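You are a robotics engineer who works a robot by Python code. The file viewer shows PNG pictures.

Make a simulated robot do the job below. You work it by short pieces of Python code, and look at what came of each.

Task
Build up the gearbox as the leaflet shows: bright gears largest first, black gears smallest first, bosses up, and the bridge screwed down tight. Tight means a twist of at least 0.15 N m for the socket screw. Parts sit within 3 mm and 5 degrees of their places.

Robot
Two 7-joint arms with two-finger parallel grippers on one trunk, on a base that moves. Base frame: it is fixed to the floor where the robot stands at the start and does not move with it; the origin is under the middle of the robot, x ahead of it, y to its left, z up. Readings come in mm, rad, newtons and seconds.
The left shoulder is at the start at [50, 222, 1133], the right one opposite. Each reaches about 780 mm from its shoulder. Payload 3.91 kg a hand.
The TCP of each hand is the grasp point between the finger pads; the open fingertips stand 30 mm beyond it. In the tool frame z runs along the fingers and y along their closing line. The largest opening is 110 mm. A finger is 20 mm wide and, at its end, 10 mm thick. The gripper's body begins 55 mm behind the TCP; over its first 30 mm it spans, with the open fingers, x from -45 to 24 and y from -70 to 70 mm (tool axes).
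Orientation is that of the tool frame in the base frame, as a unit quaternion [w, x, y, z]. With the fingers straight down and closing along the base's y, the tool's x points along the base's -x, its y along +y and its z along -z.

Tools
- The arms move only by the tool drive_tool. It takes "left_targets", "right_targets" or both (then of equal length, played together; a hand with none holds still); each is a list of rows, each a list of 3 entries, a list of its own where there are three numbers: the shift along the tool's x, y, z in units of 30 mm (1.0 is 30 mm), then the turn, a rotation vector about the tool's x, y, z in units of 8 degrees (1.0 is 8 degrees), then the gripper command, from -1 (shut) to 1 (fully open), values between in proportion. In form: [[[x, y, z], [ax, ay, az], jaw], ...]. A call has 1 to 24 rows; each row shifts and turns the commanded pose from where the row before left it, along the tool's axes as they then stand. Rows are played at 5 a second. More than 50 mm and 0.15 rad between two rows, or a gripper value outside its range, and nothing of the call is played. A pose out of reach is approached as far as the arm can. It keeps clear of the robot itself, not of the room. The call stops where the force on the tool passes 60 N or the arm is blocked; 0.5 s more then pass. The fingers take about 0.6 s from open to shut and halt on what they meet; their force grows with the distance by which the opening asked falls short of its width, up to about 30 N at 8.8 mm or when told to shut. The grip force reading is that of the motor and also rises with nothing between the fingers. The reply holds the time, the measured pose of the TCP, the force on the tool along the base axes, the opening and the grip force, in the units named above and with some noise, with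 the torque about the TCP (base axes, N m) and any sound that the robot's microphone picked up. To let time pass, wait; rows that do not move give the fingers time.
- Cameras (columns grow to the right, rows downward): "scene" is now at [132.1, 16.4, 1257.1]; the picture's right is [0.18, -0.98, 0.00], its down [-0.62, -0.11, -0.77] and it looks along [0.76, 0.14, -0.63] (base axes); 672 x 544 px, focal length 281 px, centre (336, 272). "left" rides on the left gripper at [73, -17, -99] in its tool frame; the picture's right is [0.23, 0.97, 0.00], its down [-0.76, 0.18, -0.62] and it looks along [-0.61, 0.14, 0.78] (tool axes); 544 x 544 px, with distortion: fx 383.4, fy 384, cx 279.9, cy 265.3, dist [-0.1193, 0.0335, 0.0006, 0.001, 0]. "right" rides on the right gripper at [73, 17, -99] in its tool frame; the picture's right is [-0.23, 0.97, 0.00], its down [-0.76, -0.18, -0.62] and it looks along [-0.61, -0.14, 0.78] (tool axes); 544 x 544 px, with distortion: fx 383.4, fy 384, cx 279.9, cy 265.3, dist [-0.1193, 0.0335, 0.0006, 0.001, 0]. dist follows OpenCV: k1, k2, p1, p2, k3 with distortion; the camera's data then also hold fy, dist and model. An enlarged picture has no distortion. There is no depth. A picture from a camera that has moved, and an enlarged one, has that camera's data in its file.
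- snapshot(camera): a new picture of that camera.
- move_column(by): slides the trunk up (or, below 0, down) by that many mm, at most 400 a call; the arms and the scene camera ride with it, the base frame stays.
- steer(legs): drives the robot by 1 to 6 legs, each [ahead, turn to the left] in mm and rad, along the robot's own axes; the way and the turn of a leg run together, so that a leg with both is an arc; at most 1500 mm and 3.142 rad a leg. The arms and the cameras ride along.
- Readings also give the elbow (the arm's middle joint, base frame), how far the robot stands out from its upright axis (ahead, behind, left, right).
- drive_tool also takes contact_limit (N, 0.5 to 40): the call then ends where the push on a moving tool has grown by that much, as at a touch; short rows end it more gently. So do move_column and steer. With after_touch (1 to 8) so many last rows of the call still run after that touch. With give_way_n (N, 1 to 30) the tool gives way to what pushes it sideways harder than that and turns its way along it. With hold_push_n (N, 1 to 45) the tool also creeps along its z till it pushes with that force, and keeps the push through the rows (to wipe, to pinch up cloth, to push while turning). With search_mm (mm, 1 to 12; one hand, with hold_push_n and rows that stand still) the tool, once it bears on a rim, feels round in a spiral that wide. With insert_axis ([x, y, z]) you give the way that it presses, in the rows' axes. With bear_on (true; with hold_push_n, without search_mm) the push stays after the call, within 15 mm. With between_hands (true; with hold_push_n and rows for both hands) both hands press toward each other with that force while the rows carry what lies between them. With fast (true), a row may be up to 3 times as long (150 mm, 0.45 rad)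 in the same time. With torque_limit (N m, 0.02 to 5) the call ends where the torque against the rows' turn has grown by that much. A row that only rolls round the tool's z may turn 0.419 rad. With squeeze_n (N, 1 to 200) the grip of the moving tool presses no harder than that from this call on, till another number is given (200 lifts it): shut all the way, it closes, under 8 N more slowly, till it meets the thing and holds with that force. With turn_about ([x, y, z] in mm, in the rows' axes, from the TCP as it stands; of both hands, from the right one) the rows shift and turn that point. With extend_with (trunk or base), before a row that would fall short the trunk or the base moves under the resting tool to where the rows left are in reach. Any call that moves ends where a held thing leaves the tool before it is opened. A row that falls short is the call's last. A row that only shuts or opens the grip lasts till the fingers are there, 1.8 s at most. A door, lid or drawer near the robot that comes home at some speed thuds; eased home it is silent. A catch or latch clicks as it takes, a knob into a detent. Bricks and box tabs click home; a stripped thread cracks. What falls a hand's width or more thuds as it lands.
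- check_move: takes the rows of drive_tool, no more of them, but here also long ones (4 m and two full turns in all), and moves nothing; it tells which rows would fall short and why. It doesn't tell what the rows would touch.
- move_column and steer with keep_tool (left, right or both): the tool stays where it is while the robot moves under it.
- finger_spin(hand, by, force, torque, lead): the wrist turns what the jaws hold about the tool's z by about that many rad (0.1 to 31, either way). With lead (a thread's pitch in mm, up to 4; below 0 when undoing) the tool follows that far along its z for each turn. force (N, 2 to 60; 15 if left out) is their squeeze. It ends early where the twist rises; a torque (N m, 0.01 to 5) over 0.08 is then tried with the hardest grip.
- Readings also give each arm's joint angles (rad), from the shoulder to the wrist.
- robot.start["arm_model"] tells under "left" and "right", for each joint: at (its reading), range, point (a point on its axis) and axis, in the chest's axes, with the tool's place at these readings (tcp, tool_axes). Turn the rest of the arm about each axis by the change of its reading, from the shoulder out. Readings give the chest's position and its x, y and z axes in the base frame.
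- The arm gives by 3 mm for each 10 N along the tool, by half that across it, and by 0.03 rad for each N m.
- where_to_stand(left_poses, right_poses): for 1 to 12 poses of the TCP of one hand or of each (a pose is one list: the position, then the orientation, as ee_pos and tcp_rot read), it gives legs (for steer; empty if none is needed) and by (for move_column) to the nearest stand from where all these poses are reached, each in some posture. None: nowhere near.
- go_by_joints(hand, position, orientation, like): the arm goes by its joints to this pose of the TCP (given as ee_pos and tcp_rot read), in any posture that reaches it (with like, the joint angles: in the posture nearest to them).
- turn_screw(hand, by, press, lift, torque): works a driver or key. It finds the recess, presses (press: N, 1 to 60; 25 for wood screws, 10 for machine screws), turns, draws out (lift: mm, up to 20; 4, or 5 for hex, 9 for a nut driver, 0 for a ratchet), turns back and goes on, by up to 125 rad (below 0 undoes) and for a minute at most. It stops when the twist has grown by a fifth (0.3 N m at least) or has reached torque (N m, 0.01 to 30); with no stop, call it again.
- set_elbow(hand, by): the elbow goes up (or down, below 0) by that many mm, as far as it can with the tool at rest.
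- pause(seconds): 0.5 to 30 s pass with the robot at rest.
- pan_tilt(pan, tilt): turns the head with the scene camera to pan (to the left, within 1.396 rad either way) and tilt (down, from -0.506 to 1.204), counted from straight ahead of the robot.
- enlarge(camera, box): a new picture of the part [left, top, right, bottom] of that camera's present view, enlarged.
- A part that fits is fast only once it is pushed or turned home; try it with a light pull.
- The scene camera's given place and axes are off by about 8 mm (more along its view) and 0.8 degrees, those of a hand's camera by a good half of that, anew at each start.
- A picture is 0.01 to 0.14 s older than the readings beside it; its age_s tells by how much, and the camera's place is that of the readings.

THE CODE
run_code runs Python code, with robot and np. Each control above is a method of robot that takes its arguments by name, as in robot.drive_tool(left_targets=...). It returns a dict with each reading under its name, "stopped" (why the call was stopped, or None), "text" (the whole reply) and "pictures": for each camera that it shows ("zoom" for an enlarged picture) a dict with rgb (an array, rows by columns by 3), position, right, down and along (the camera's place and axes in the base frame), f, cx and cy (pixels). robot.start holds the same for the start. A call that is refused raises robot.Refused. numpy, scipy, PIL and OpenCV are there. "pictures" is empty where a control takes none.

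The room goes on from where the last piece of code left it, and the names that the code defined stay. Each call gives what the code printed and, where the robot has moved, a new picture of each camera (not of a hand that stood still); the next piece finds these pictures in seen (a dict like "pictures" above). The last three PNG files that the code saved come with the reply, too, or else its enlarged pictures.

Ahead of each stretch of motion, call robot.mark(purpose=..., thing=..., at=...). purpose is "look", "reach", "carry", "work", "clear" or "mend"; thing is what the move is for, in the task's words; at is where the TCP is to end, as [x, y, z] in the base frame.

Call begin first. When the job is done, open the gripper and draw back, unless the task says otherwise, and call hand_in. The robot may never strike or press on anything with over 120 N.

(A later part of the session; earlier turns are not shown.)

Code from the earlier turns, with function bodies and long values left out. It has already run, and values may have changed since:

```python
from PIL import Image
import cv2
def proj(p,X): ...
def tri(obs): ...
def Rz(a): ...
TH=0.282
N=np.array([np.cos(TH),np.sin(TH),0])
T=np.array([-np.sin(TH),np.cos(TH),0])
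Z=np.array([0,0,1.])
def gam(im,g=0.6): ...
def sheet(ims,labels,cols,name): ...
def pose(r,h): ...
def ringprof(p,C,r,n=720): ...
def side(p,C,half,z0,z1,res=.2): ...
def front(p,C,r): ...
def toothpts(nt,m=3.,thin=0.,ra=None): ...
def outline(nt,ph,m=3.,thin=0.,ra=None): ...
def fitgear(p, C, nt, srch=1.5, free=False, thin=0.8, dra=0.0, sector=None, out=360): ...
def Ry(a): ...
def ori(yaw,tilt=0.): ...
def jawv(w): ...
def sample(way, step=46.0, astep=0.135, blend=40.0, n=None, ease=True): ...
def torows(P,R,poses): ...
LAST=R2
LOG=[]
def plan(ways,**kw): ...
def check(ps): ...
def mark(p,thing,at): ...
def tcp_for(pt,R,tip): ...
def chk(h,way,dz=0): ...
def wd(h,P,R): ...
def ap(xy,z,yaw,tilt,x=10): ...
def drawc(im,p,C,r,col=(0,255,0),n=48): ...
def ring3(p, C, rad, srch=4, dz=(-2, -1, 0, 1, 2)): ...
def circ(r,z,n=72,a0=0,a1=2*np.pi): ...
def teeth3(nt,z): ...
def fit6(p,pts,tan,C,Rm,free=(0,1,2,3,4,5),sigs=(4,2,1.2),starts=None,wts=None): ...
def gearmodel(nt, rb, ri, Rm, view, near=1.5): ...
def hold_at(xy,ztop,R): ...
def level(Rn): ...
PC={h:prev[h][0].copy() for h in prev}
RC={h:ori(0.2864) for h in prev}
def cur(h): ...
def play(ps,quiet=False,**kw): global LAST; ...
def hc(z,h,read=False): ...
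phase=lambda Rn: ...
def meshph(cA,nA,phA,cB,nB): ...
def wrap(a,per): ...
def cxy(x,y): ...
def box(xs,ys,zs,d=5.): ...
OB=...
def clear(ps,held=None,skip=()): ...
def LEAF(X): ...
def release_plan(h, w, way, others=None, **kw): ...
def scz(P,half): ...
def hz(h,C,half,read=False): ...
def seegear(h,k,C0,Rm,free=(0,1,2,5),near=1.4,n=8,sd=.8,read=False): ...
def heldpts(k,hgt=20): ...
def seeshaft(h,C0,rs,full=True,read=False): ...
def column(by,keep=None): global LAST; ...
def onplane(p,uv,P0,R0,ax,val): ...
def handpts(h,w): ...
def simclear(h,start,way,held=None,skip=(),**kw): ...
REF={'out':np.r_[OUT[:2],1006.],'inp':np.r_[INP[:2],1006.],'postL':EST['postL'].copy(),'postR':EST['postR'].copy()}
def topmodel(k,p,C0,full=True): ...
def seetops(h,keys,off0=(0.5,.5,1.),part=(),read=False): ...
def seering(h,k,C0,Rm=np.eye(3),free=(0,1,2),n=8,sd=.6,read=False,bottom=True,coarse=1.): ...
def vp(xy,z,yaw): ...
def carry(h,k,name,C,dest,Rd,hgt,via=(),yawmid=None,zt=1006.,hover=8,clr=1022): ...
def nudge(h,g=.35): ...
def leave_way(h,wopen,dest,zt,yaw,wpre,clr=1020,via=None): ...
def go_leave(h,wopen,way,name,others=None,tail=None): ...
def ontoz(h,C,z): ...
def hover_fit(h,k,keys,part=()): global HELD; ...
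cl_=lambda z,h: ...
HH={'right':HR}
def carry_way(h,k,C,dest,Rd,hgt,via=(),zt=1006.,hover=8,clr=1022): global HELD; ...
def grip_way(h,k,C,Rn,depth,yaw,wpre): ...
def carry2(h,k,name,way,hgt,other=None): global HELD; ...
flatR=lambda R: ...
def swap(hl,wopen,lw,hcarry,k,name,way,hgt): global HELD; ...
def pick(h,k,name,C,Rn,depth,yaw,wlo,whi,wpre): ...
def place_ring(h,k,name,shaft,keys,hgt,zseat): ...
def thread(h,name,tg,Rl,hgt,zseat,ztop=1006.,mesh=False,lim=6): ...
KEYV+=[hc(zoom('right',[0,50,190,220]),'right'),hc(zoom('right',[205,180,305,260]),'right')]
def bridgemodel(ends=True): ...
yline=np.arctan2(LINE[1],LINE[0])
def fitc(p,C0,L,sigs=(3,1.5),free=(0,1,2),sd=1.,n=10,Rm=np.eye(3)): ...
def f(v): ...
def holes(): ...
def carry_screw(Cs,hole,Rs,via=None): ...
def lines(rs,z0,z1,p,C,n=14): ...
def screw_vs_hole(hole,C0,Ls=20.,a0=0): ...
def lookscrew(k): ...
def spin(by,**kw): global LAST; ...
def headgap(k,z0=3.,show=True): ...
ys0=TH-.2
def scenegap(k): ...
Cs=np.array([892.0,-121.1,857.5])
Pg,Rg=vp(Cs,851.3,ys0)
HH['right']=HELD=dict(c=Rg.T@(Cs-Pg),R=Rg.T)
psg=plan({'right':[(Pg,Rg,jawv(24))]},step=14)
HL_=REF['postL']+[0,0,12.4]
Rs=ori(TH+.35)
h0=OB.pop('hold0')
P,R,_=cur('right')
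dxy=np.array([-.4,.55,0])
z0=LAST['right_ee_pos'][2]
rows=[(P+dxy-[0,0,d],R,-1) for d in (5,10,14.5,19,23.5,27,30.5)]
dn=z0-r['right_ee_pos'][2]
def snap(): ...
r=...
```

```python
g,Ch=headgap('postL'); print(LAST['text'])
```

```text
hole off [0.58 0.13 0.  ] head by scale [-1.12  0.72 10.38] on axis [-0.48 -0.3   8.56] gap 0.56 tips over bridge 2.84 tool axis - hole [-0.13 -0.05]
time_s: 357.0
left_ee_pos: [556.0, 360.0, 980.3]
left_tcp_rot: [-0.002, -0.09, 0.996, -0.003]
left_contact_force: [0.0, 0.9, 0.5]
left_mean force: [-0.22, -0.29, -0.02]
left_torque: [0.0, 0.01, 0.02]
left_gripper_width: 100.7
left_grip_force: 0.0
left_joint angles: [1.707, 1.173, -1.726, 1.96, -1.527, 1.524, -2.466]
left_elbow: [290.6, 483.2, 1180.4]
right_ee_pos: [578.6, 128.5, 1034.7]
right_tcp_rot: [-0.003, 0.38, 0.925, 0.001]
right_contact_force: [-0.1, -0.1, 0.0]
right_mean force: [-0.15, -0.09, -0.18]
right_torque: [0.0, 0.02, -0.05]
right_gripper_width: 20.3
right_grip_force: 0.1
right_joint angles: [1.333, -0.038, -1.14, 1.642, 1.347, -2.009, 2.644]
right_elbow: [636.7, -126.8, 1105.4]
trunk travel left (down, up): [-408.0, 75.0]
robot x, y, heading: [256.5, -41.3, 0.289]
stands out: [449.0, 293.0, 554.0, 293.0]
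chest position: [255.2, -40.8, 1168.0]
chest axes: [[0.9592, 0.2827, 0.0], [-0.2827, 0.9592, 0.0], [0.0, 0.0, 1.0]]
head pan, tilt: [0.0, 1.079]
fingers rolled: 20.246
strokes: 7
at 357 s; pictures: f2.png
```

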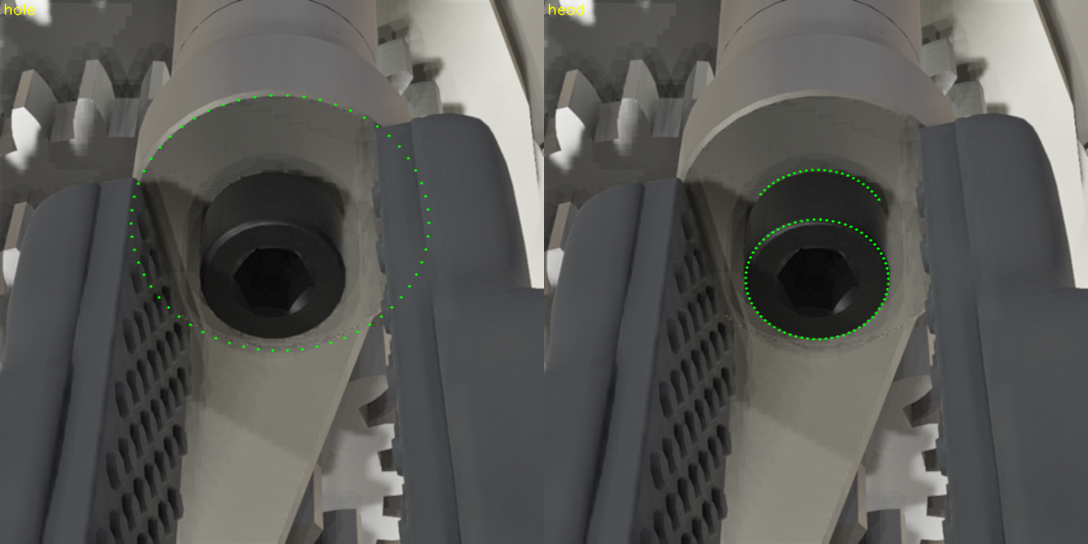

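```python
mark('work','second socket screw',PC['right']-[0,0,1]); r=spin(12.,lead=1.25,force=20,torque=.25); snap(); print(r['text'][-400:])
ph,pc=lookscrew('postL')
```

```text
t 398.8 [ 576.6  128.  1033.2] yaw -12.6 tilt [-0.14  0.82] F [0.8, -0.1, -0.2] M [-0.01, -0.02, -0.01] w 19.7 [1.312, -0.04, -1.136, 1.656, 1.325, -2.009, 2.087]
['fingers rolled: 12.008', 'strokes: 5'] None
es: [1.312, -0.04, -1.136, 1.656, 1.325, -2.009, 2.087]
right_elbow: [633.5, -129.2, 1102.9]
trunk travel left (down, up): [-410.0, 72.0]
robot x, y, heading: [256.5, -41.3, 0.289]
stands out: [449.0, 293.0, 554.0, 293.0]
chest position: [255.8, -40.8, 1170.2]
chest axes: [[0.9592, 0.2827, 0.0], [-0.2827, 0.9592, 0.0], [0.0, 0.0, 1.0]]
head pan, tilt: [0.0, 1.079]
fingers rolled: 12.008
strokes: 5
at 399 s; pictures: scene, right, f1.png
```

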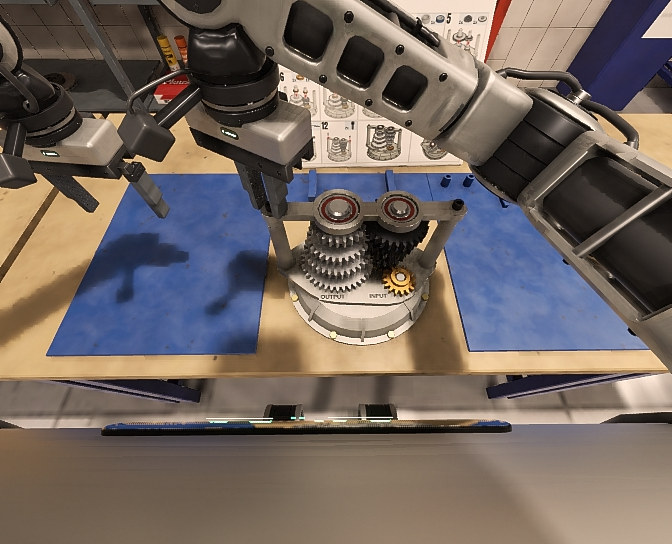

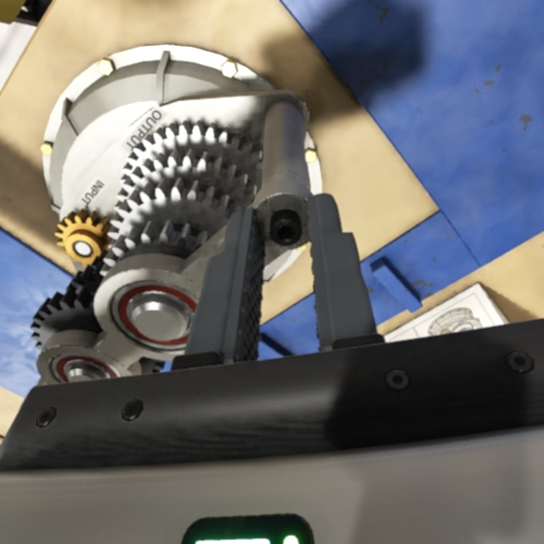

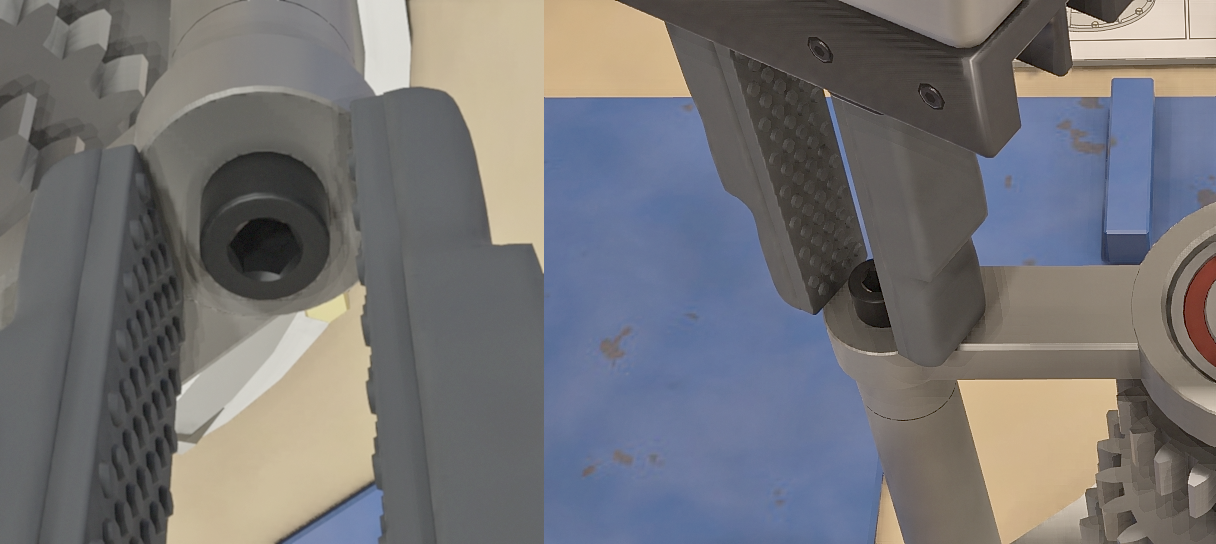

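```python
g,Ch=headgap('postL')
def hexang(p,C):
    # angle (base frame, mod 60 deg) of a corner of the socket; C: middle of the head's top
    best=None
    def model(r):
        P_=[];T_=[]
        for i in range(6):
            a=np.array([np.cos(i*np.pi/3),np.sin(i*np.pi/3),0]); b=np.array([np.cos((i+1)*np.pi/3),np.sin((i+1)*np.pi/3),0])
            for f in np.linspace(.1,.9,8): P_.append(r*(a+(b-a)*f)-[0,0,.3]); T_.append(b-a)
        return np.array(P_),np.array(T_)
    H=model(3.55); Cc=circ(6.25,0,48)
    pts_=np.vstack([H[0],Cc[0]]); tan_=np.vstack([H[1],Cc[1]])
    for a in np.arange(0,60,7.5):
        C1,R1,s_,im=fit6(p,pts_,tan_,C,Rz(np.radians(a)),free=(0,1,5),sigs=(2.5,1.5))
        if best is None or s_>best[2]: best=(C1,np.degrees(phase(R1))%60,s_,im)
    return best
p=hz('right',Ch+[0,0,8],12); b=hexang(p,Ch+[0,0,8.2]); print(b[:3]); Image.fromarray(np.hstack([gam(p['rgb'],.45),b[3]])).save('f1.png')
```

```text
hole off [-0.2  -0.82  0.  ] head by scale [0.05 0.14 6.91] on axis [0.06 0.14 6.89] gap -1.11 tips over bridge 1.34 tool axis - hole [-1.29  0.67]
(array([ 577.01,  128.27, 1010.06]), np.float64(0.0003398499481022601), np.float64(0.4952180444711514))
at 399 s; pictures: f2.png, f1.png
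```

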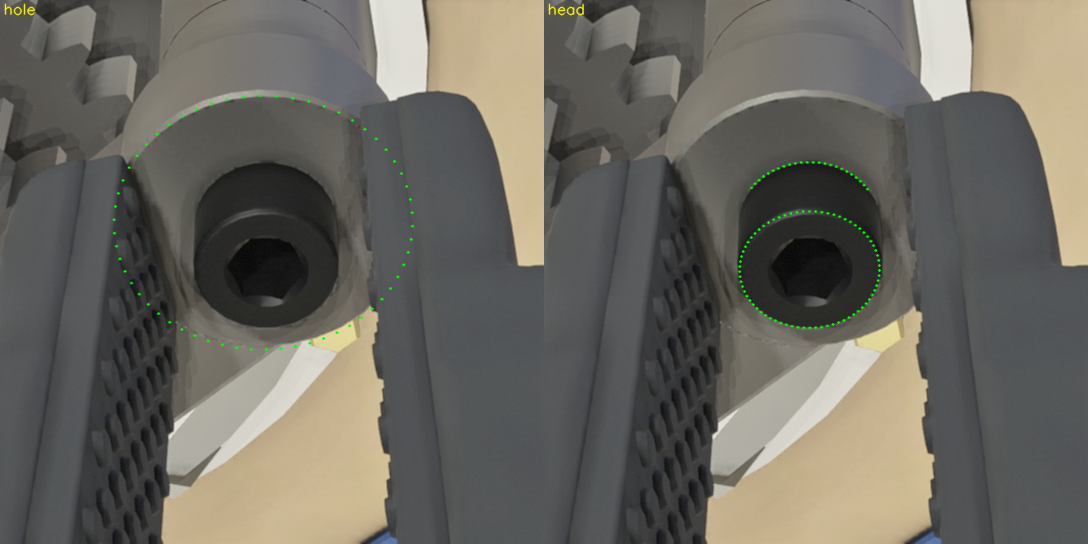

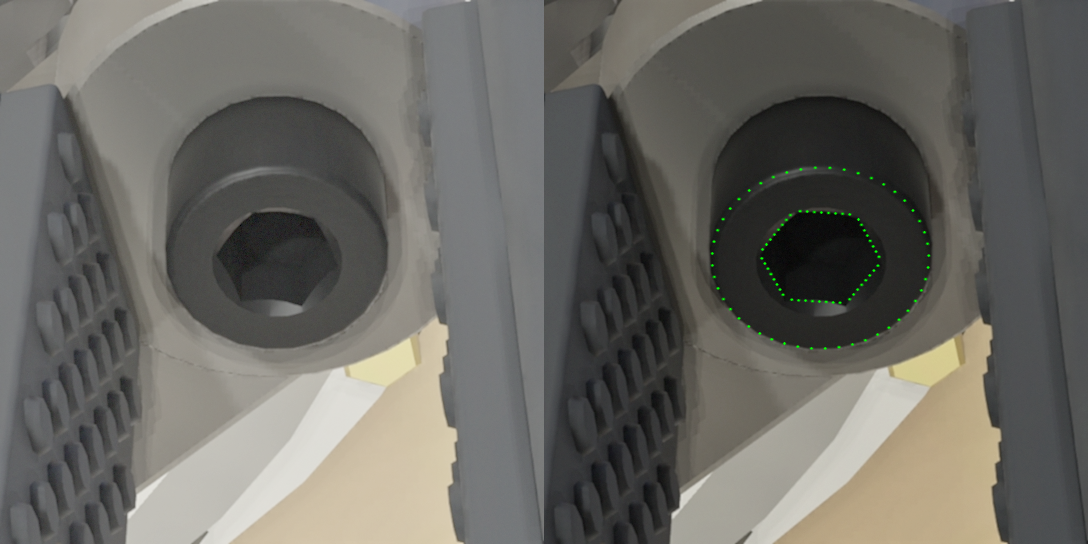

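```python
hex0=b[1]; P,R,_=cur('right'); y0=np.arctan2(-R[1,0],-R[0,0])
Pc=np.r_[b[0][:2]-(b[0][:2]-Ch[:2])*.3,P[2]]
mark('work','second socket screw',Pc)
r=play({'right':[(Pc,ori(y0+.3),jawv(20)),(Pc,ori(y0+.6),jawv(20)),(Pc,ori(y0+.6),-1.)]}) if False else None
rows=[(Pc,ori(y0+.14*i),jawv(20)) for i in (1,2,3,4)]+[(Pc,ori(y0+.56),-1.)]
r=play({'right':rows},squeeze_n=200)
M0=r['right_torque']
rows=[(Pc,ori(y0+.56-.125*i),-1.) for i in range(1,9)]+[(Pc,ori(y0+.56-1.),-1.)]*2
r=play({'right':rows},torque_limit=.3); print(M0,r['right_torque'],[l for l in r['text'].split('\n') if 'mean' in l])
P,R=pose(r,'right'); print('turned',np.degrees(y0+.56-np.arctan2(-R[1,0],-R[0,0])))
p=hz('right',Ch+[0,0,8],12); b=hexang(p,np.r_[Pc[:2],Ch[2]+8.2]); print(hex0,b[:3]); Image.fromarray(np.hstack([gam(p['rgb'],.45),b[3]])).save('f1.png')
```

```text
right 5 rows t 400.3 pos [ 578.1  129.2 1032.5] err [ 0.84  1.1  -0.7 ] rot [-0.04  0.23  0.13] F [-0.7, 0.6, -0.1] M [-0.03, -0.02, 0.04] w 11.9 30.1 elbow [648.2, -144.1, 1165.7]
right 10 rows t 403.2 pos [ 578.1  129.1 1032.3] err [ 0.84  1.   -0.9 ] rot [0.04 0.11 0.28] F [0.0, 2.8, -0.1] M [-0.03, 0.02, 0.11] w 11.9 29.9 elbow [648.2, -146.6, 1180.4]
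[-0.03, -0.02, 0.04] [-0.03, 0.02, 0.11] ['left_mean force: [0.02, 0.01, -0.53]', 'right_mean force: [-0.02, 2.0, 0.2]']
turned 57.01626718210305
0.0003398499481022601 (array([ 577.27,  128.07, 1010.06]), np.float64(43.61626598024664), np.float64(0.3897225603129842))
at 403 s; pictures: scene, right, f1.png
```

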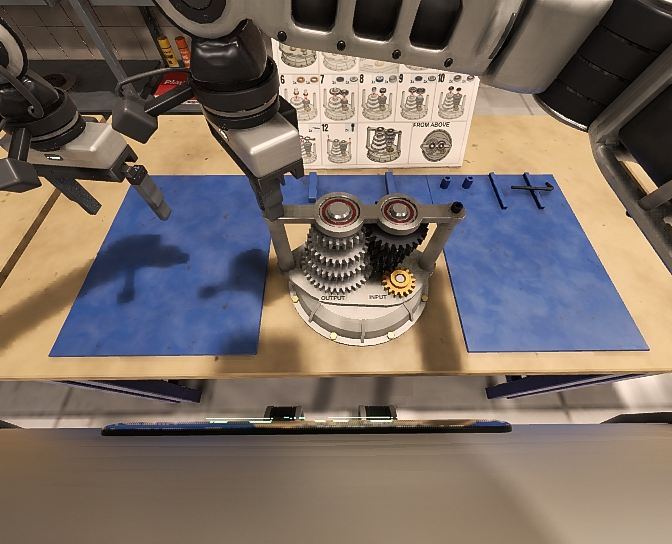

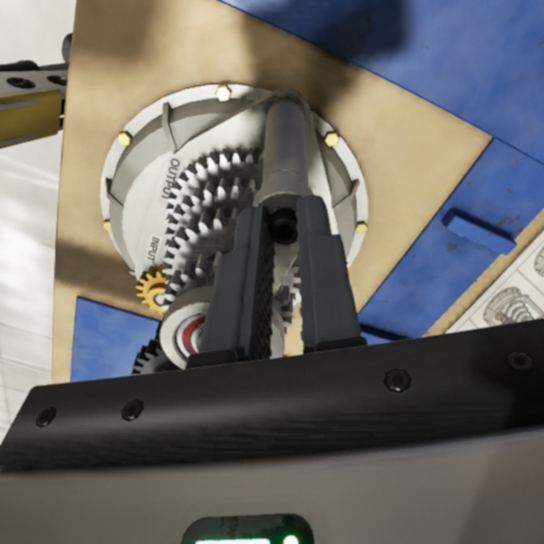

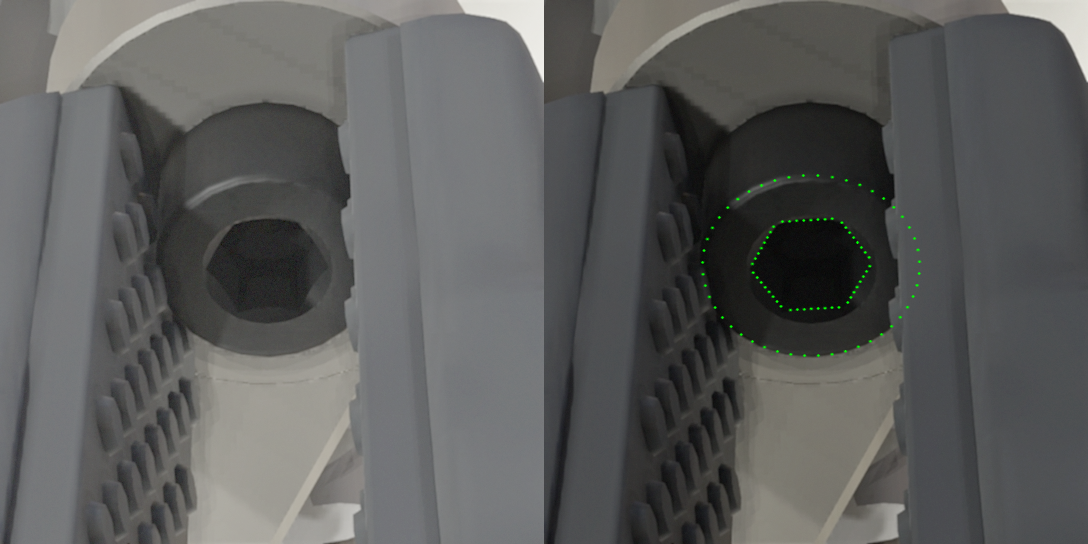

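```python
print(LAST['text'] if 'text' in LAST else LAST.keys())
from PIL import Image
p=robot.snapshot(camera='scene')['pictures']['scene']
Image.fromarray(p['rgb']).resize((1344,1088),Image.LANCZOS).save('/tmp/s.png')
```

```text
time_s: 403.2
left_ee_pos: [556.0, 360.3, 980.2]
left_tcp_rot: [-0.002, -0.09, 0.996, -0.003]
left_contact_force: [-0.2, -1.3, 0.4]
left_mean force: [0.02, 0.01, -0.53]
left_torque: [-0.02, -0.02, 0.02]
left_gripper_width: 100.7
left_grip_force: 0.0
left_joint angles: [1.67, 1.175, -1.703, 1.96, -1.546, 1.517, -2.464]
left_elbow: [293.6, 481.8, 1184.6]
right_ee_pos: [578.1, 129.1, 1032.3]
right_tcp_rot: [-0.001, 0.322, 0.947, 0.0]
right_contact_force: [0.0, 2.8, -0.1]
right_mean force: [-0.02, 2.0, 0.2]
right_torque: [-0.03, 0.02, 0.11]
right_gripper_width: 11.9
right_grip_force: 29.9
right_joint angles: [1.585, 0.042, -1.426, 1.651, 1.597, -1.71, 2.553]
right_elbow: [648.2, -146.6, 1180.4]
right joints allow a turn about the tool's z of: [0.873, -5.411]
trunk travel left (down, up): [-410.0, 72.0]
robot x, y, heading: [256.5, -41.3, 0.289]
stands out: [449.0, 293.0, 554.0, 293.0]
chest position: [255.9, -40.3, 1176.1]
chest axes: [[0.9592, 0.2828, -0.0001], [-0.2828, 0.9592, -0.0004], [0.0, 0.0004, 1.0]]
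head pan, tilt: [0.0, 1.079]
at 403 s; pictures: s.png
```

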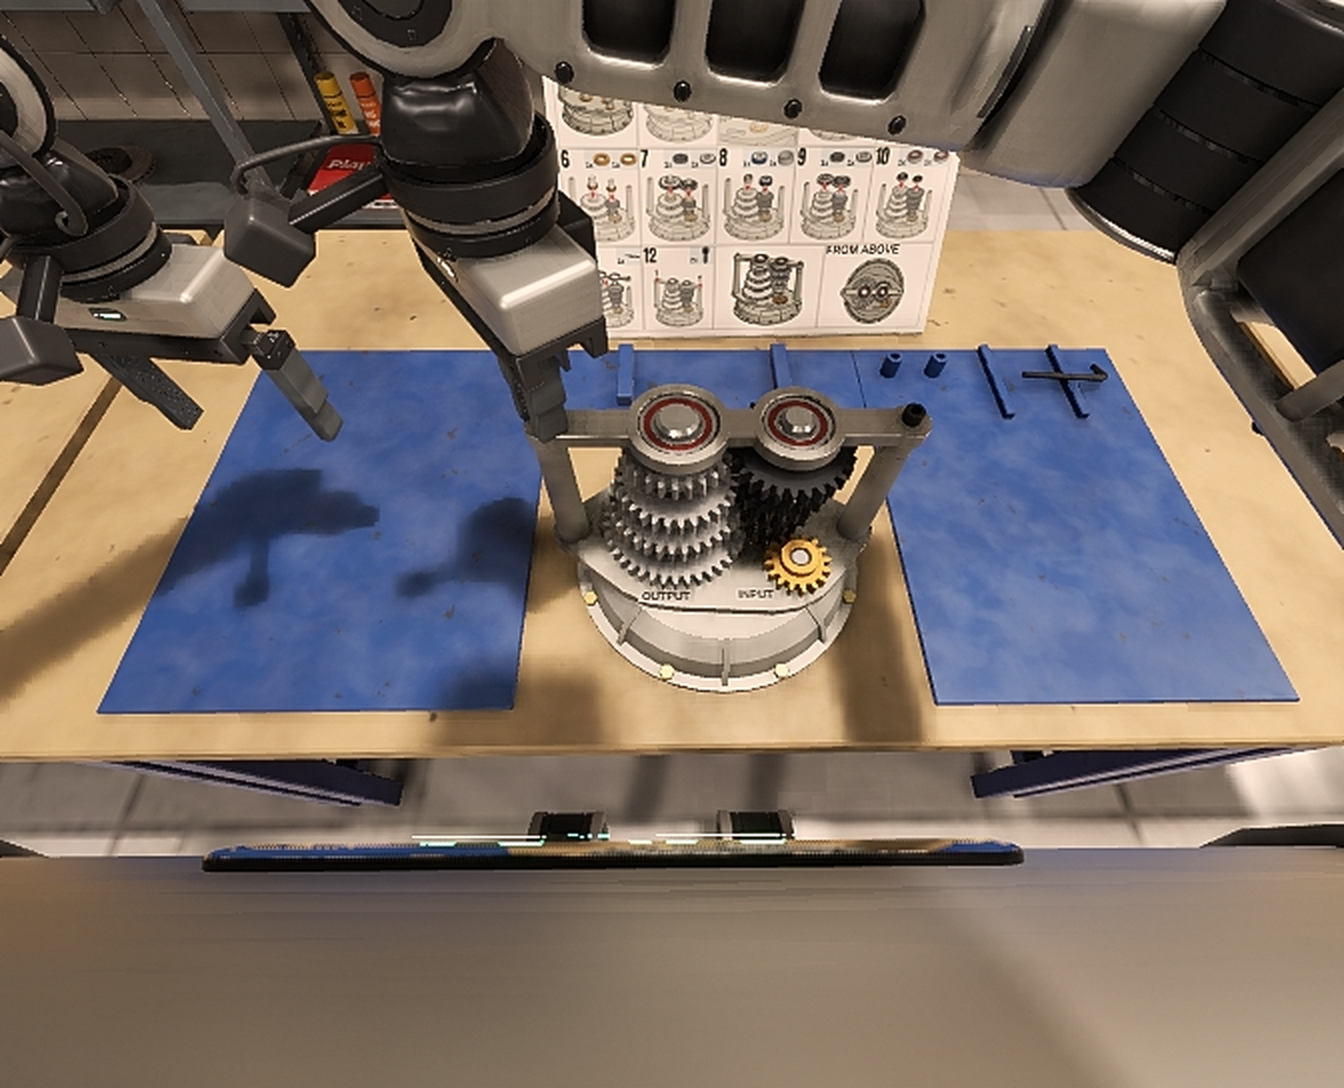

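```python
snap()
kz=scz(np.array([925,-305,835.]),75)
Image.fromarray(gam(kz['rgb'])).resize((1344,1088),Image.LANCZOS).save('/tmp/k0.png')
ims=[gam(KEYV[i]['rgb']) for i in (0,2,4,6,7,8)]
ims=[cv2.resize(i,(544,544)) if i.shape[:2]!=(544,544) else i for i in ims]
Image.fromarray(np.vstack([np.hstack(ims[:3]),np.hstack(ims[3:])])).save('/tmp/k1.png')
```

```text
at 403 s; pictures: k0.png, k1.png
```

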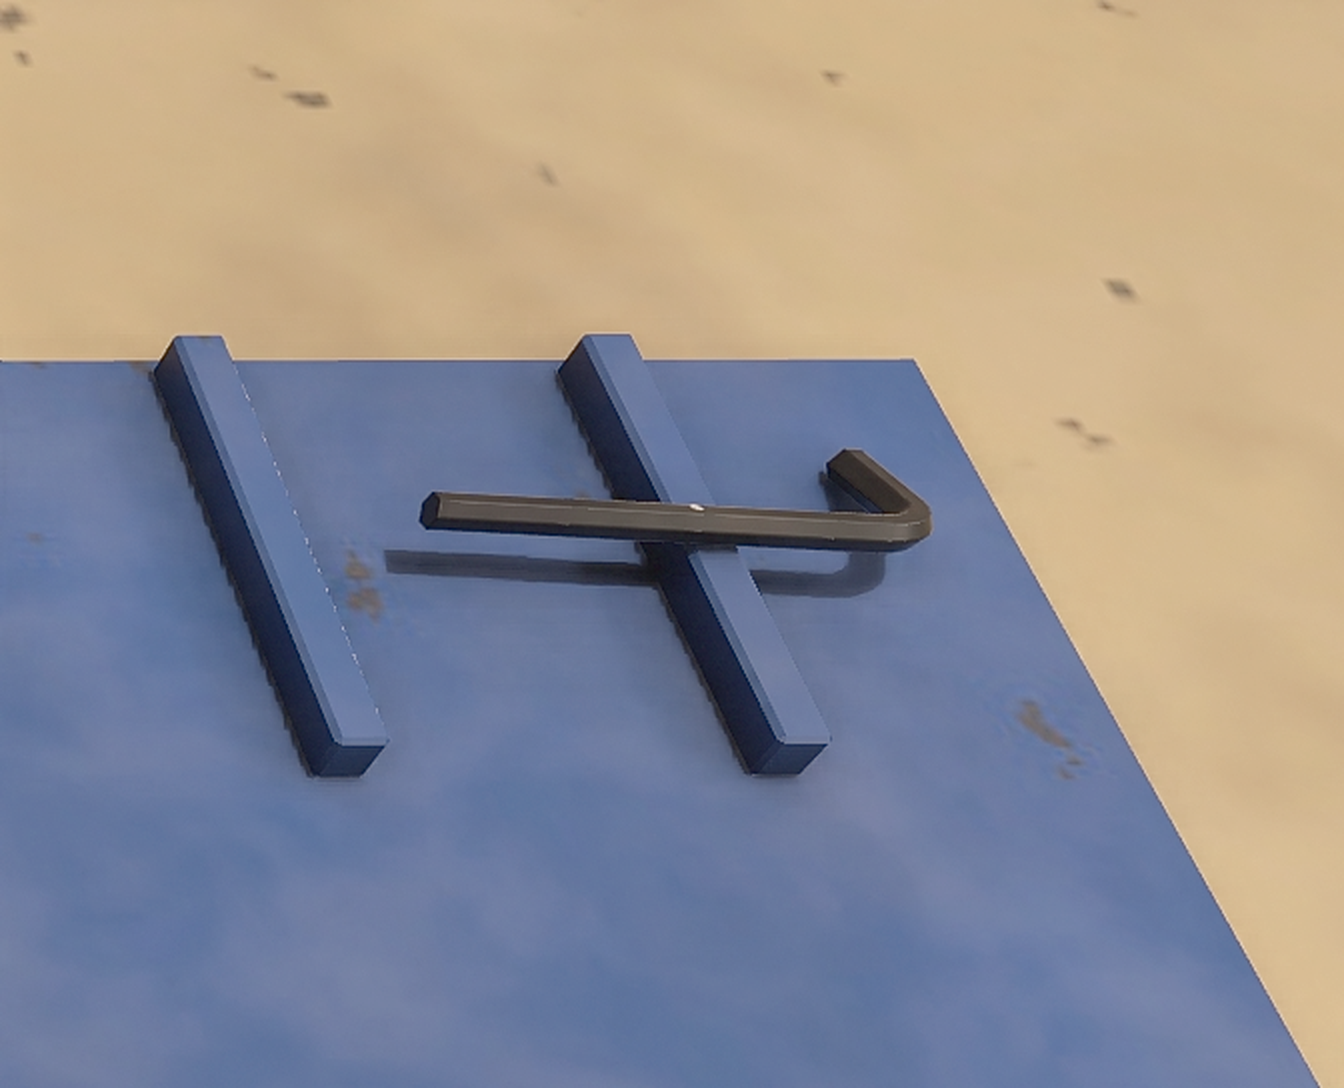

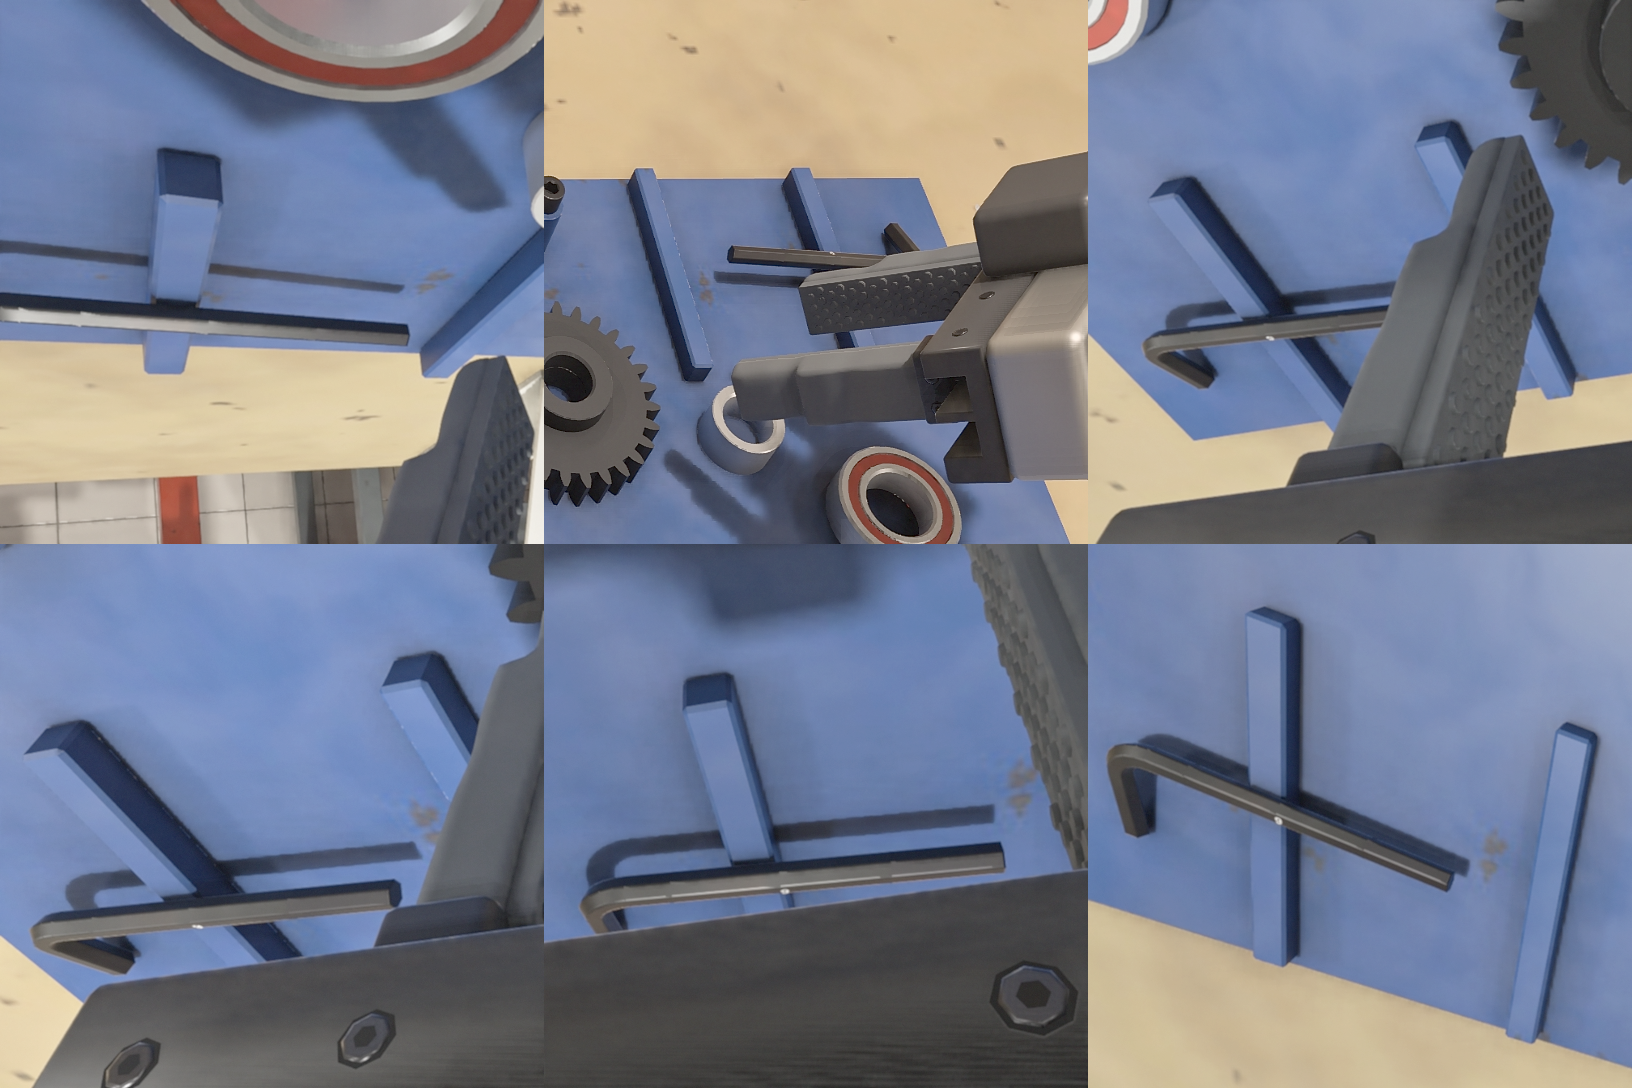

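```python
def meanM(h='right',n=25):
    M=[];F=[]
    for i in range(n):
        r=robot.snapshot(camera=h)
        if h+'_torque' not in r: print(r.keys()); return None
        M.append(r[h+'_torque']); F.append(r[h+'_contact_force'])
    M=np.array(M);F=np.array(F); print('t',r['time_s'],'M',M.mean(0).round(3),'sd',M.std(0).round(3),'F',F.mean(0).round(2)); return M.mean(0),F.mean(0)
meanM()
tip=tri([(kz,430/2,510/2),(KEYV[8],360,337),(KEYV[6],395,350),(KEYV[7],459,315),(KEYV[0],408,335)])
dot=tri([(kz,697/2,507/2),(KEYV[8],191,276),(KEYV[6],198,382),(KEYV[7],241,346)])
st=tri([(kz,845/2,465/2),(KEYV[8],50,289),(KEYV[6],128,420),(KEYV[4],121,381)])
print(tip,dot,st)
```

```text
dict_keys(['stopped', 'text', 'taken', 'pictures'])
(array([ 917.38, -261.05,  837.65]), [0.3, 0.9, 1.7, 1.2, 1.4]) (array([ 930.42, -307.54,  838.25]), [0.9, 0.9, 0.9, 0.3]) (array([ 970.78, -345.58,  822.75]), [1.4, 1.5, 0.4, 0.5])
at 403 s; pictures: none, as the robot has not moved
```

```python
def meanM(h='right',n=8):
    global LAST
    M=[];F=[]
    for i in range(n):
        r=robot.pause(seconds=.5); LAST=r
        M.append(r[h+'_torque']); F.append(r[h+'_mean force'])
    M=np.array(M);F=np.array(F); print('t',r['time_s'],'Mz',M[:,2],'M',M.mean(0).round(3),'sd',M.std(0).round(3),'F',F.mean(0).round(2)); return M.mean(0),F.mean(0)
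meanM()
# torque history of the right hand in free air
Ms=np.array([l[2]['right_torque'] for l in LOG if l[0]=='right'])
print(Ms[-14:], np.median(Ms,0))
```

```text
t 407.3 Mz [0.04 0.06 0.1  0.07 0.05 0.01 0.05 0.05] M [-0.01  0.    0.05] sd [0.04 0.03 0.02] F [-0.49  2.9   0.04]
[[-0.01 -0.03  0.01]
 [-0.02  0.01  0.02]
 [-0.09  0.1   0.04]
 [-0.02 -0.03  0.  ]
 [-0.04 -0.04  0.  ]
 [ 0.    0.01  0.02]
 [-0.03 -0.03  0.  ]
 [-0.02 -0.02  0.01]
 [ 0.02  0.02  0.  ]
 [ 0.01 -0.01  0.  ]
 [ 0.01  0.03  0.01]
 [-0.01  0.   -0.06]
 [-0.03 -0.02  0.04]
 [-0.03  0.02  0.11]] [0. 0. 0.]
at 407 s; pictures: scene
```

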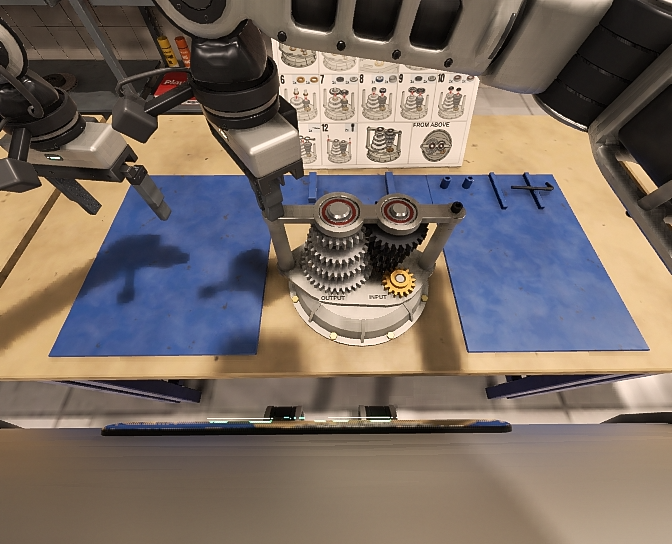

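```python
def keymesh(L,S,rb=6.5,af=6.):
    # key frame: origin at the long arm's tip, z from the bend toward the tip, x along the short arm; L,S: axis lengths to the corner
    r=af/np.sqrt(3); H=np.array([[r*np.cos(i*np.pi/3),r*np.sin(i*np.pi/3)] for i in range(6)]); rings=[]
    def ring(c,ex): return np.array([c+ex*a+np.array([0,1.,0])*b for a,b in H])
    rings.append(ring(np.zeros(3),np.array([1.,0,0])))
    for t in np.linspace(0,np.pi/2,5): rings.append(ring(np.array([rb-rb*np.cos(t),0,-(L-rb)-rb*np.sin(t)]),np.array([np.cos(t),0,np.sin(t)])))
    rings.append(ring(np.array([S,0,-L]),np.array([0,0,1.])))
    return rings
def keysil(p,P,R,L,S,rb=6.5,off=(0,0),ss=2):
    Hh,W=p['rgb'].shape[:2]; m=np.zeros((Hh*ss,W*ss),np.uint8); rs=[(proj(p,a@R.T+P)+off+.5)*ss-.5 for a in keymesh(L,S,rb)]
    for a,b in zip(rs[:-1],rs[1:]): cv2.fillConvexPoly(m,cv2.convexHull(np.round(np.vstack([a,b])*16).astype(np.int32)),255,cv2.LINE_8,4)
    return cv2.resize(m,(W,Hh),interpolation=cv2.INTER_AREA)/255.
def keydraw(p,P,R,L,S,rb=6.5,off=(0,0),g=.6,k=2):
    im=cv2.resize(gam(p['rgb'],g),None,fx=k,fy=k,interpolation=cv2.INTER_CUBIC); rs=[(proj(p,a@R.T+P)+off+.5)*k-.5 for a in keymesh(L,S,rb)]
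    q=lambda a:np.round(a*16).astype(np.int32)
    for a in (rs[0],rs[-1]): cv2.polylines(im,[q(a)],True,(0,255,0),1,cv2.LINE_AA,4)
    m=keysil(p,P,R,L,S,rb,off); m=(cv2.resize(m,None,fx=k,fy=k)>.5).astype(np.uint8); e=m-cv2.erode(m,np.ones((3,3),np.uint8)); im[e>0]=(255,60,0)
    return im
def keymask(p):
    c=p['rgb'].astype(float)+4; b=np.log(c[...,2]/c[...,0]); return np.clip((.55-b)/.35,0,1)
kd=tip[0]-dot[0]; kd[2]=0; kd/=np.linalg.norm(kd); sN=np.cross(kd,[0,0,1.]); sx=sN*np.cos(.38)-Z*np.sin(.38); RK0=np.c_[sx,np.cross(kd,sx),kd]
VW=[kz,KEYV[8],KEYV[6],KEYV[7],KEYV[0],KEYV[4]]
sheet([cv2.resize((keymask(p)*255).astype(np.uint8)[...,None].repeat(3,2),(544,544)) for p in VW],list('abcdef'),3,'/tmp/m.png')
sheet([cv2.resize(keydraw(p,tip[0],RK0,92,33),(544,544),interpolation=cv2.INTER_AREA) for p in VW],list('abcdef'),3,'/tmp/m2.png')
print(kd,sx)
```

```text
[-0.27  0.96  0.  ] [ 0.89  0.25 -0.37]
at 407 s; pictures: m.png, m2.png
```

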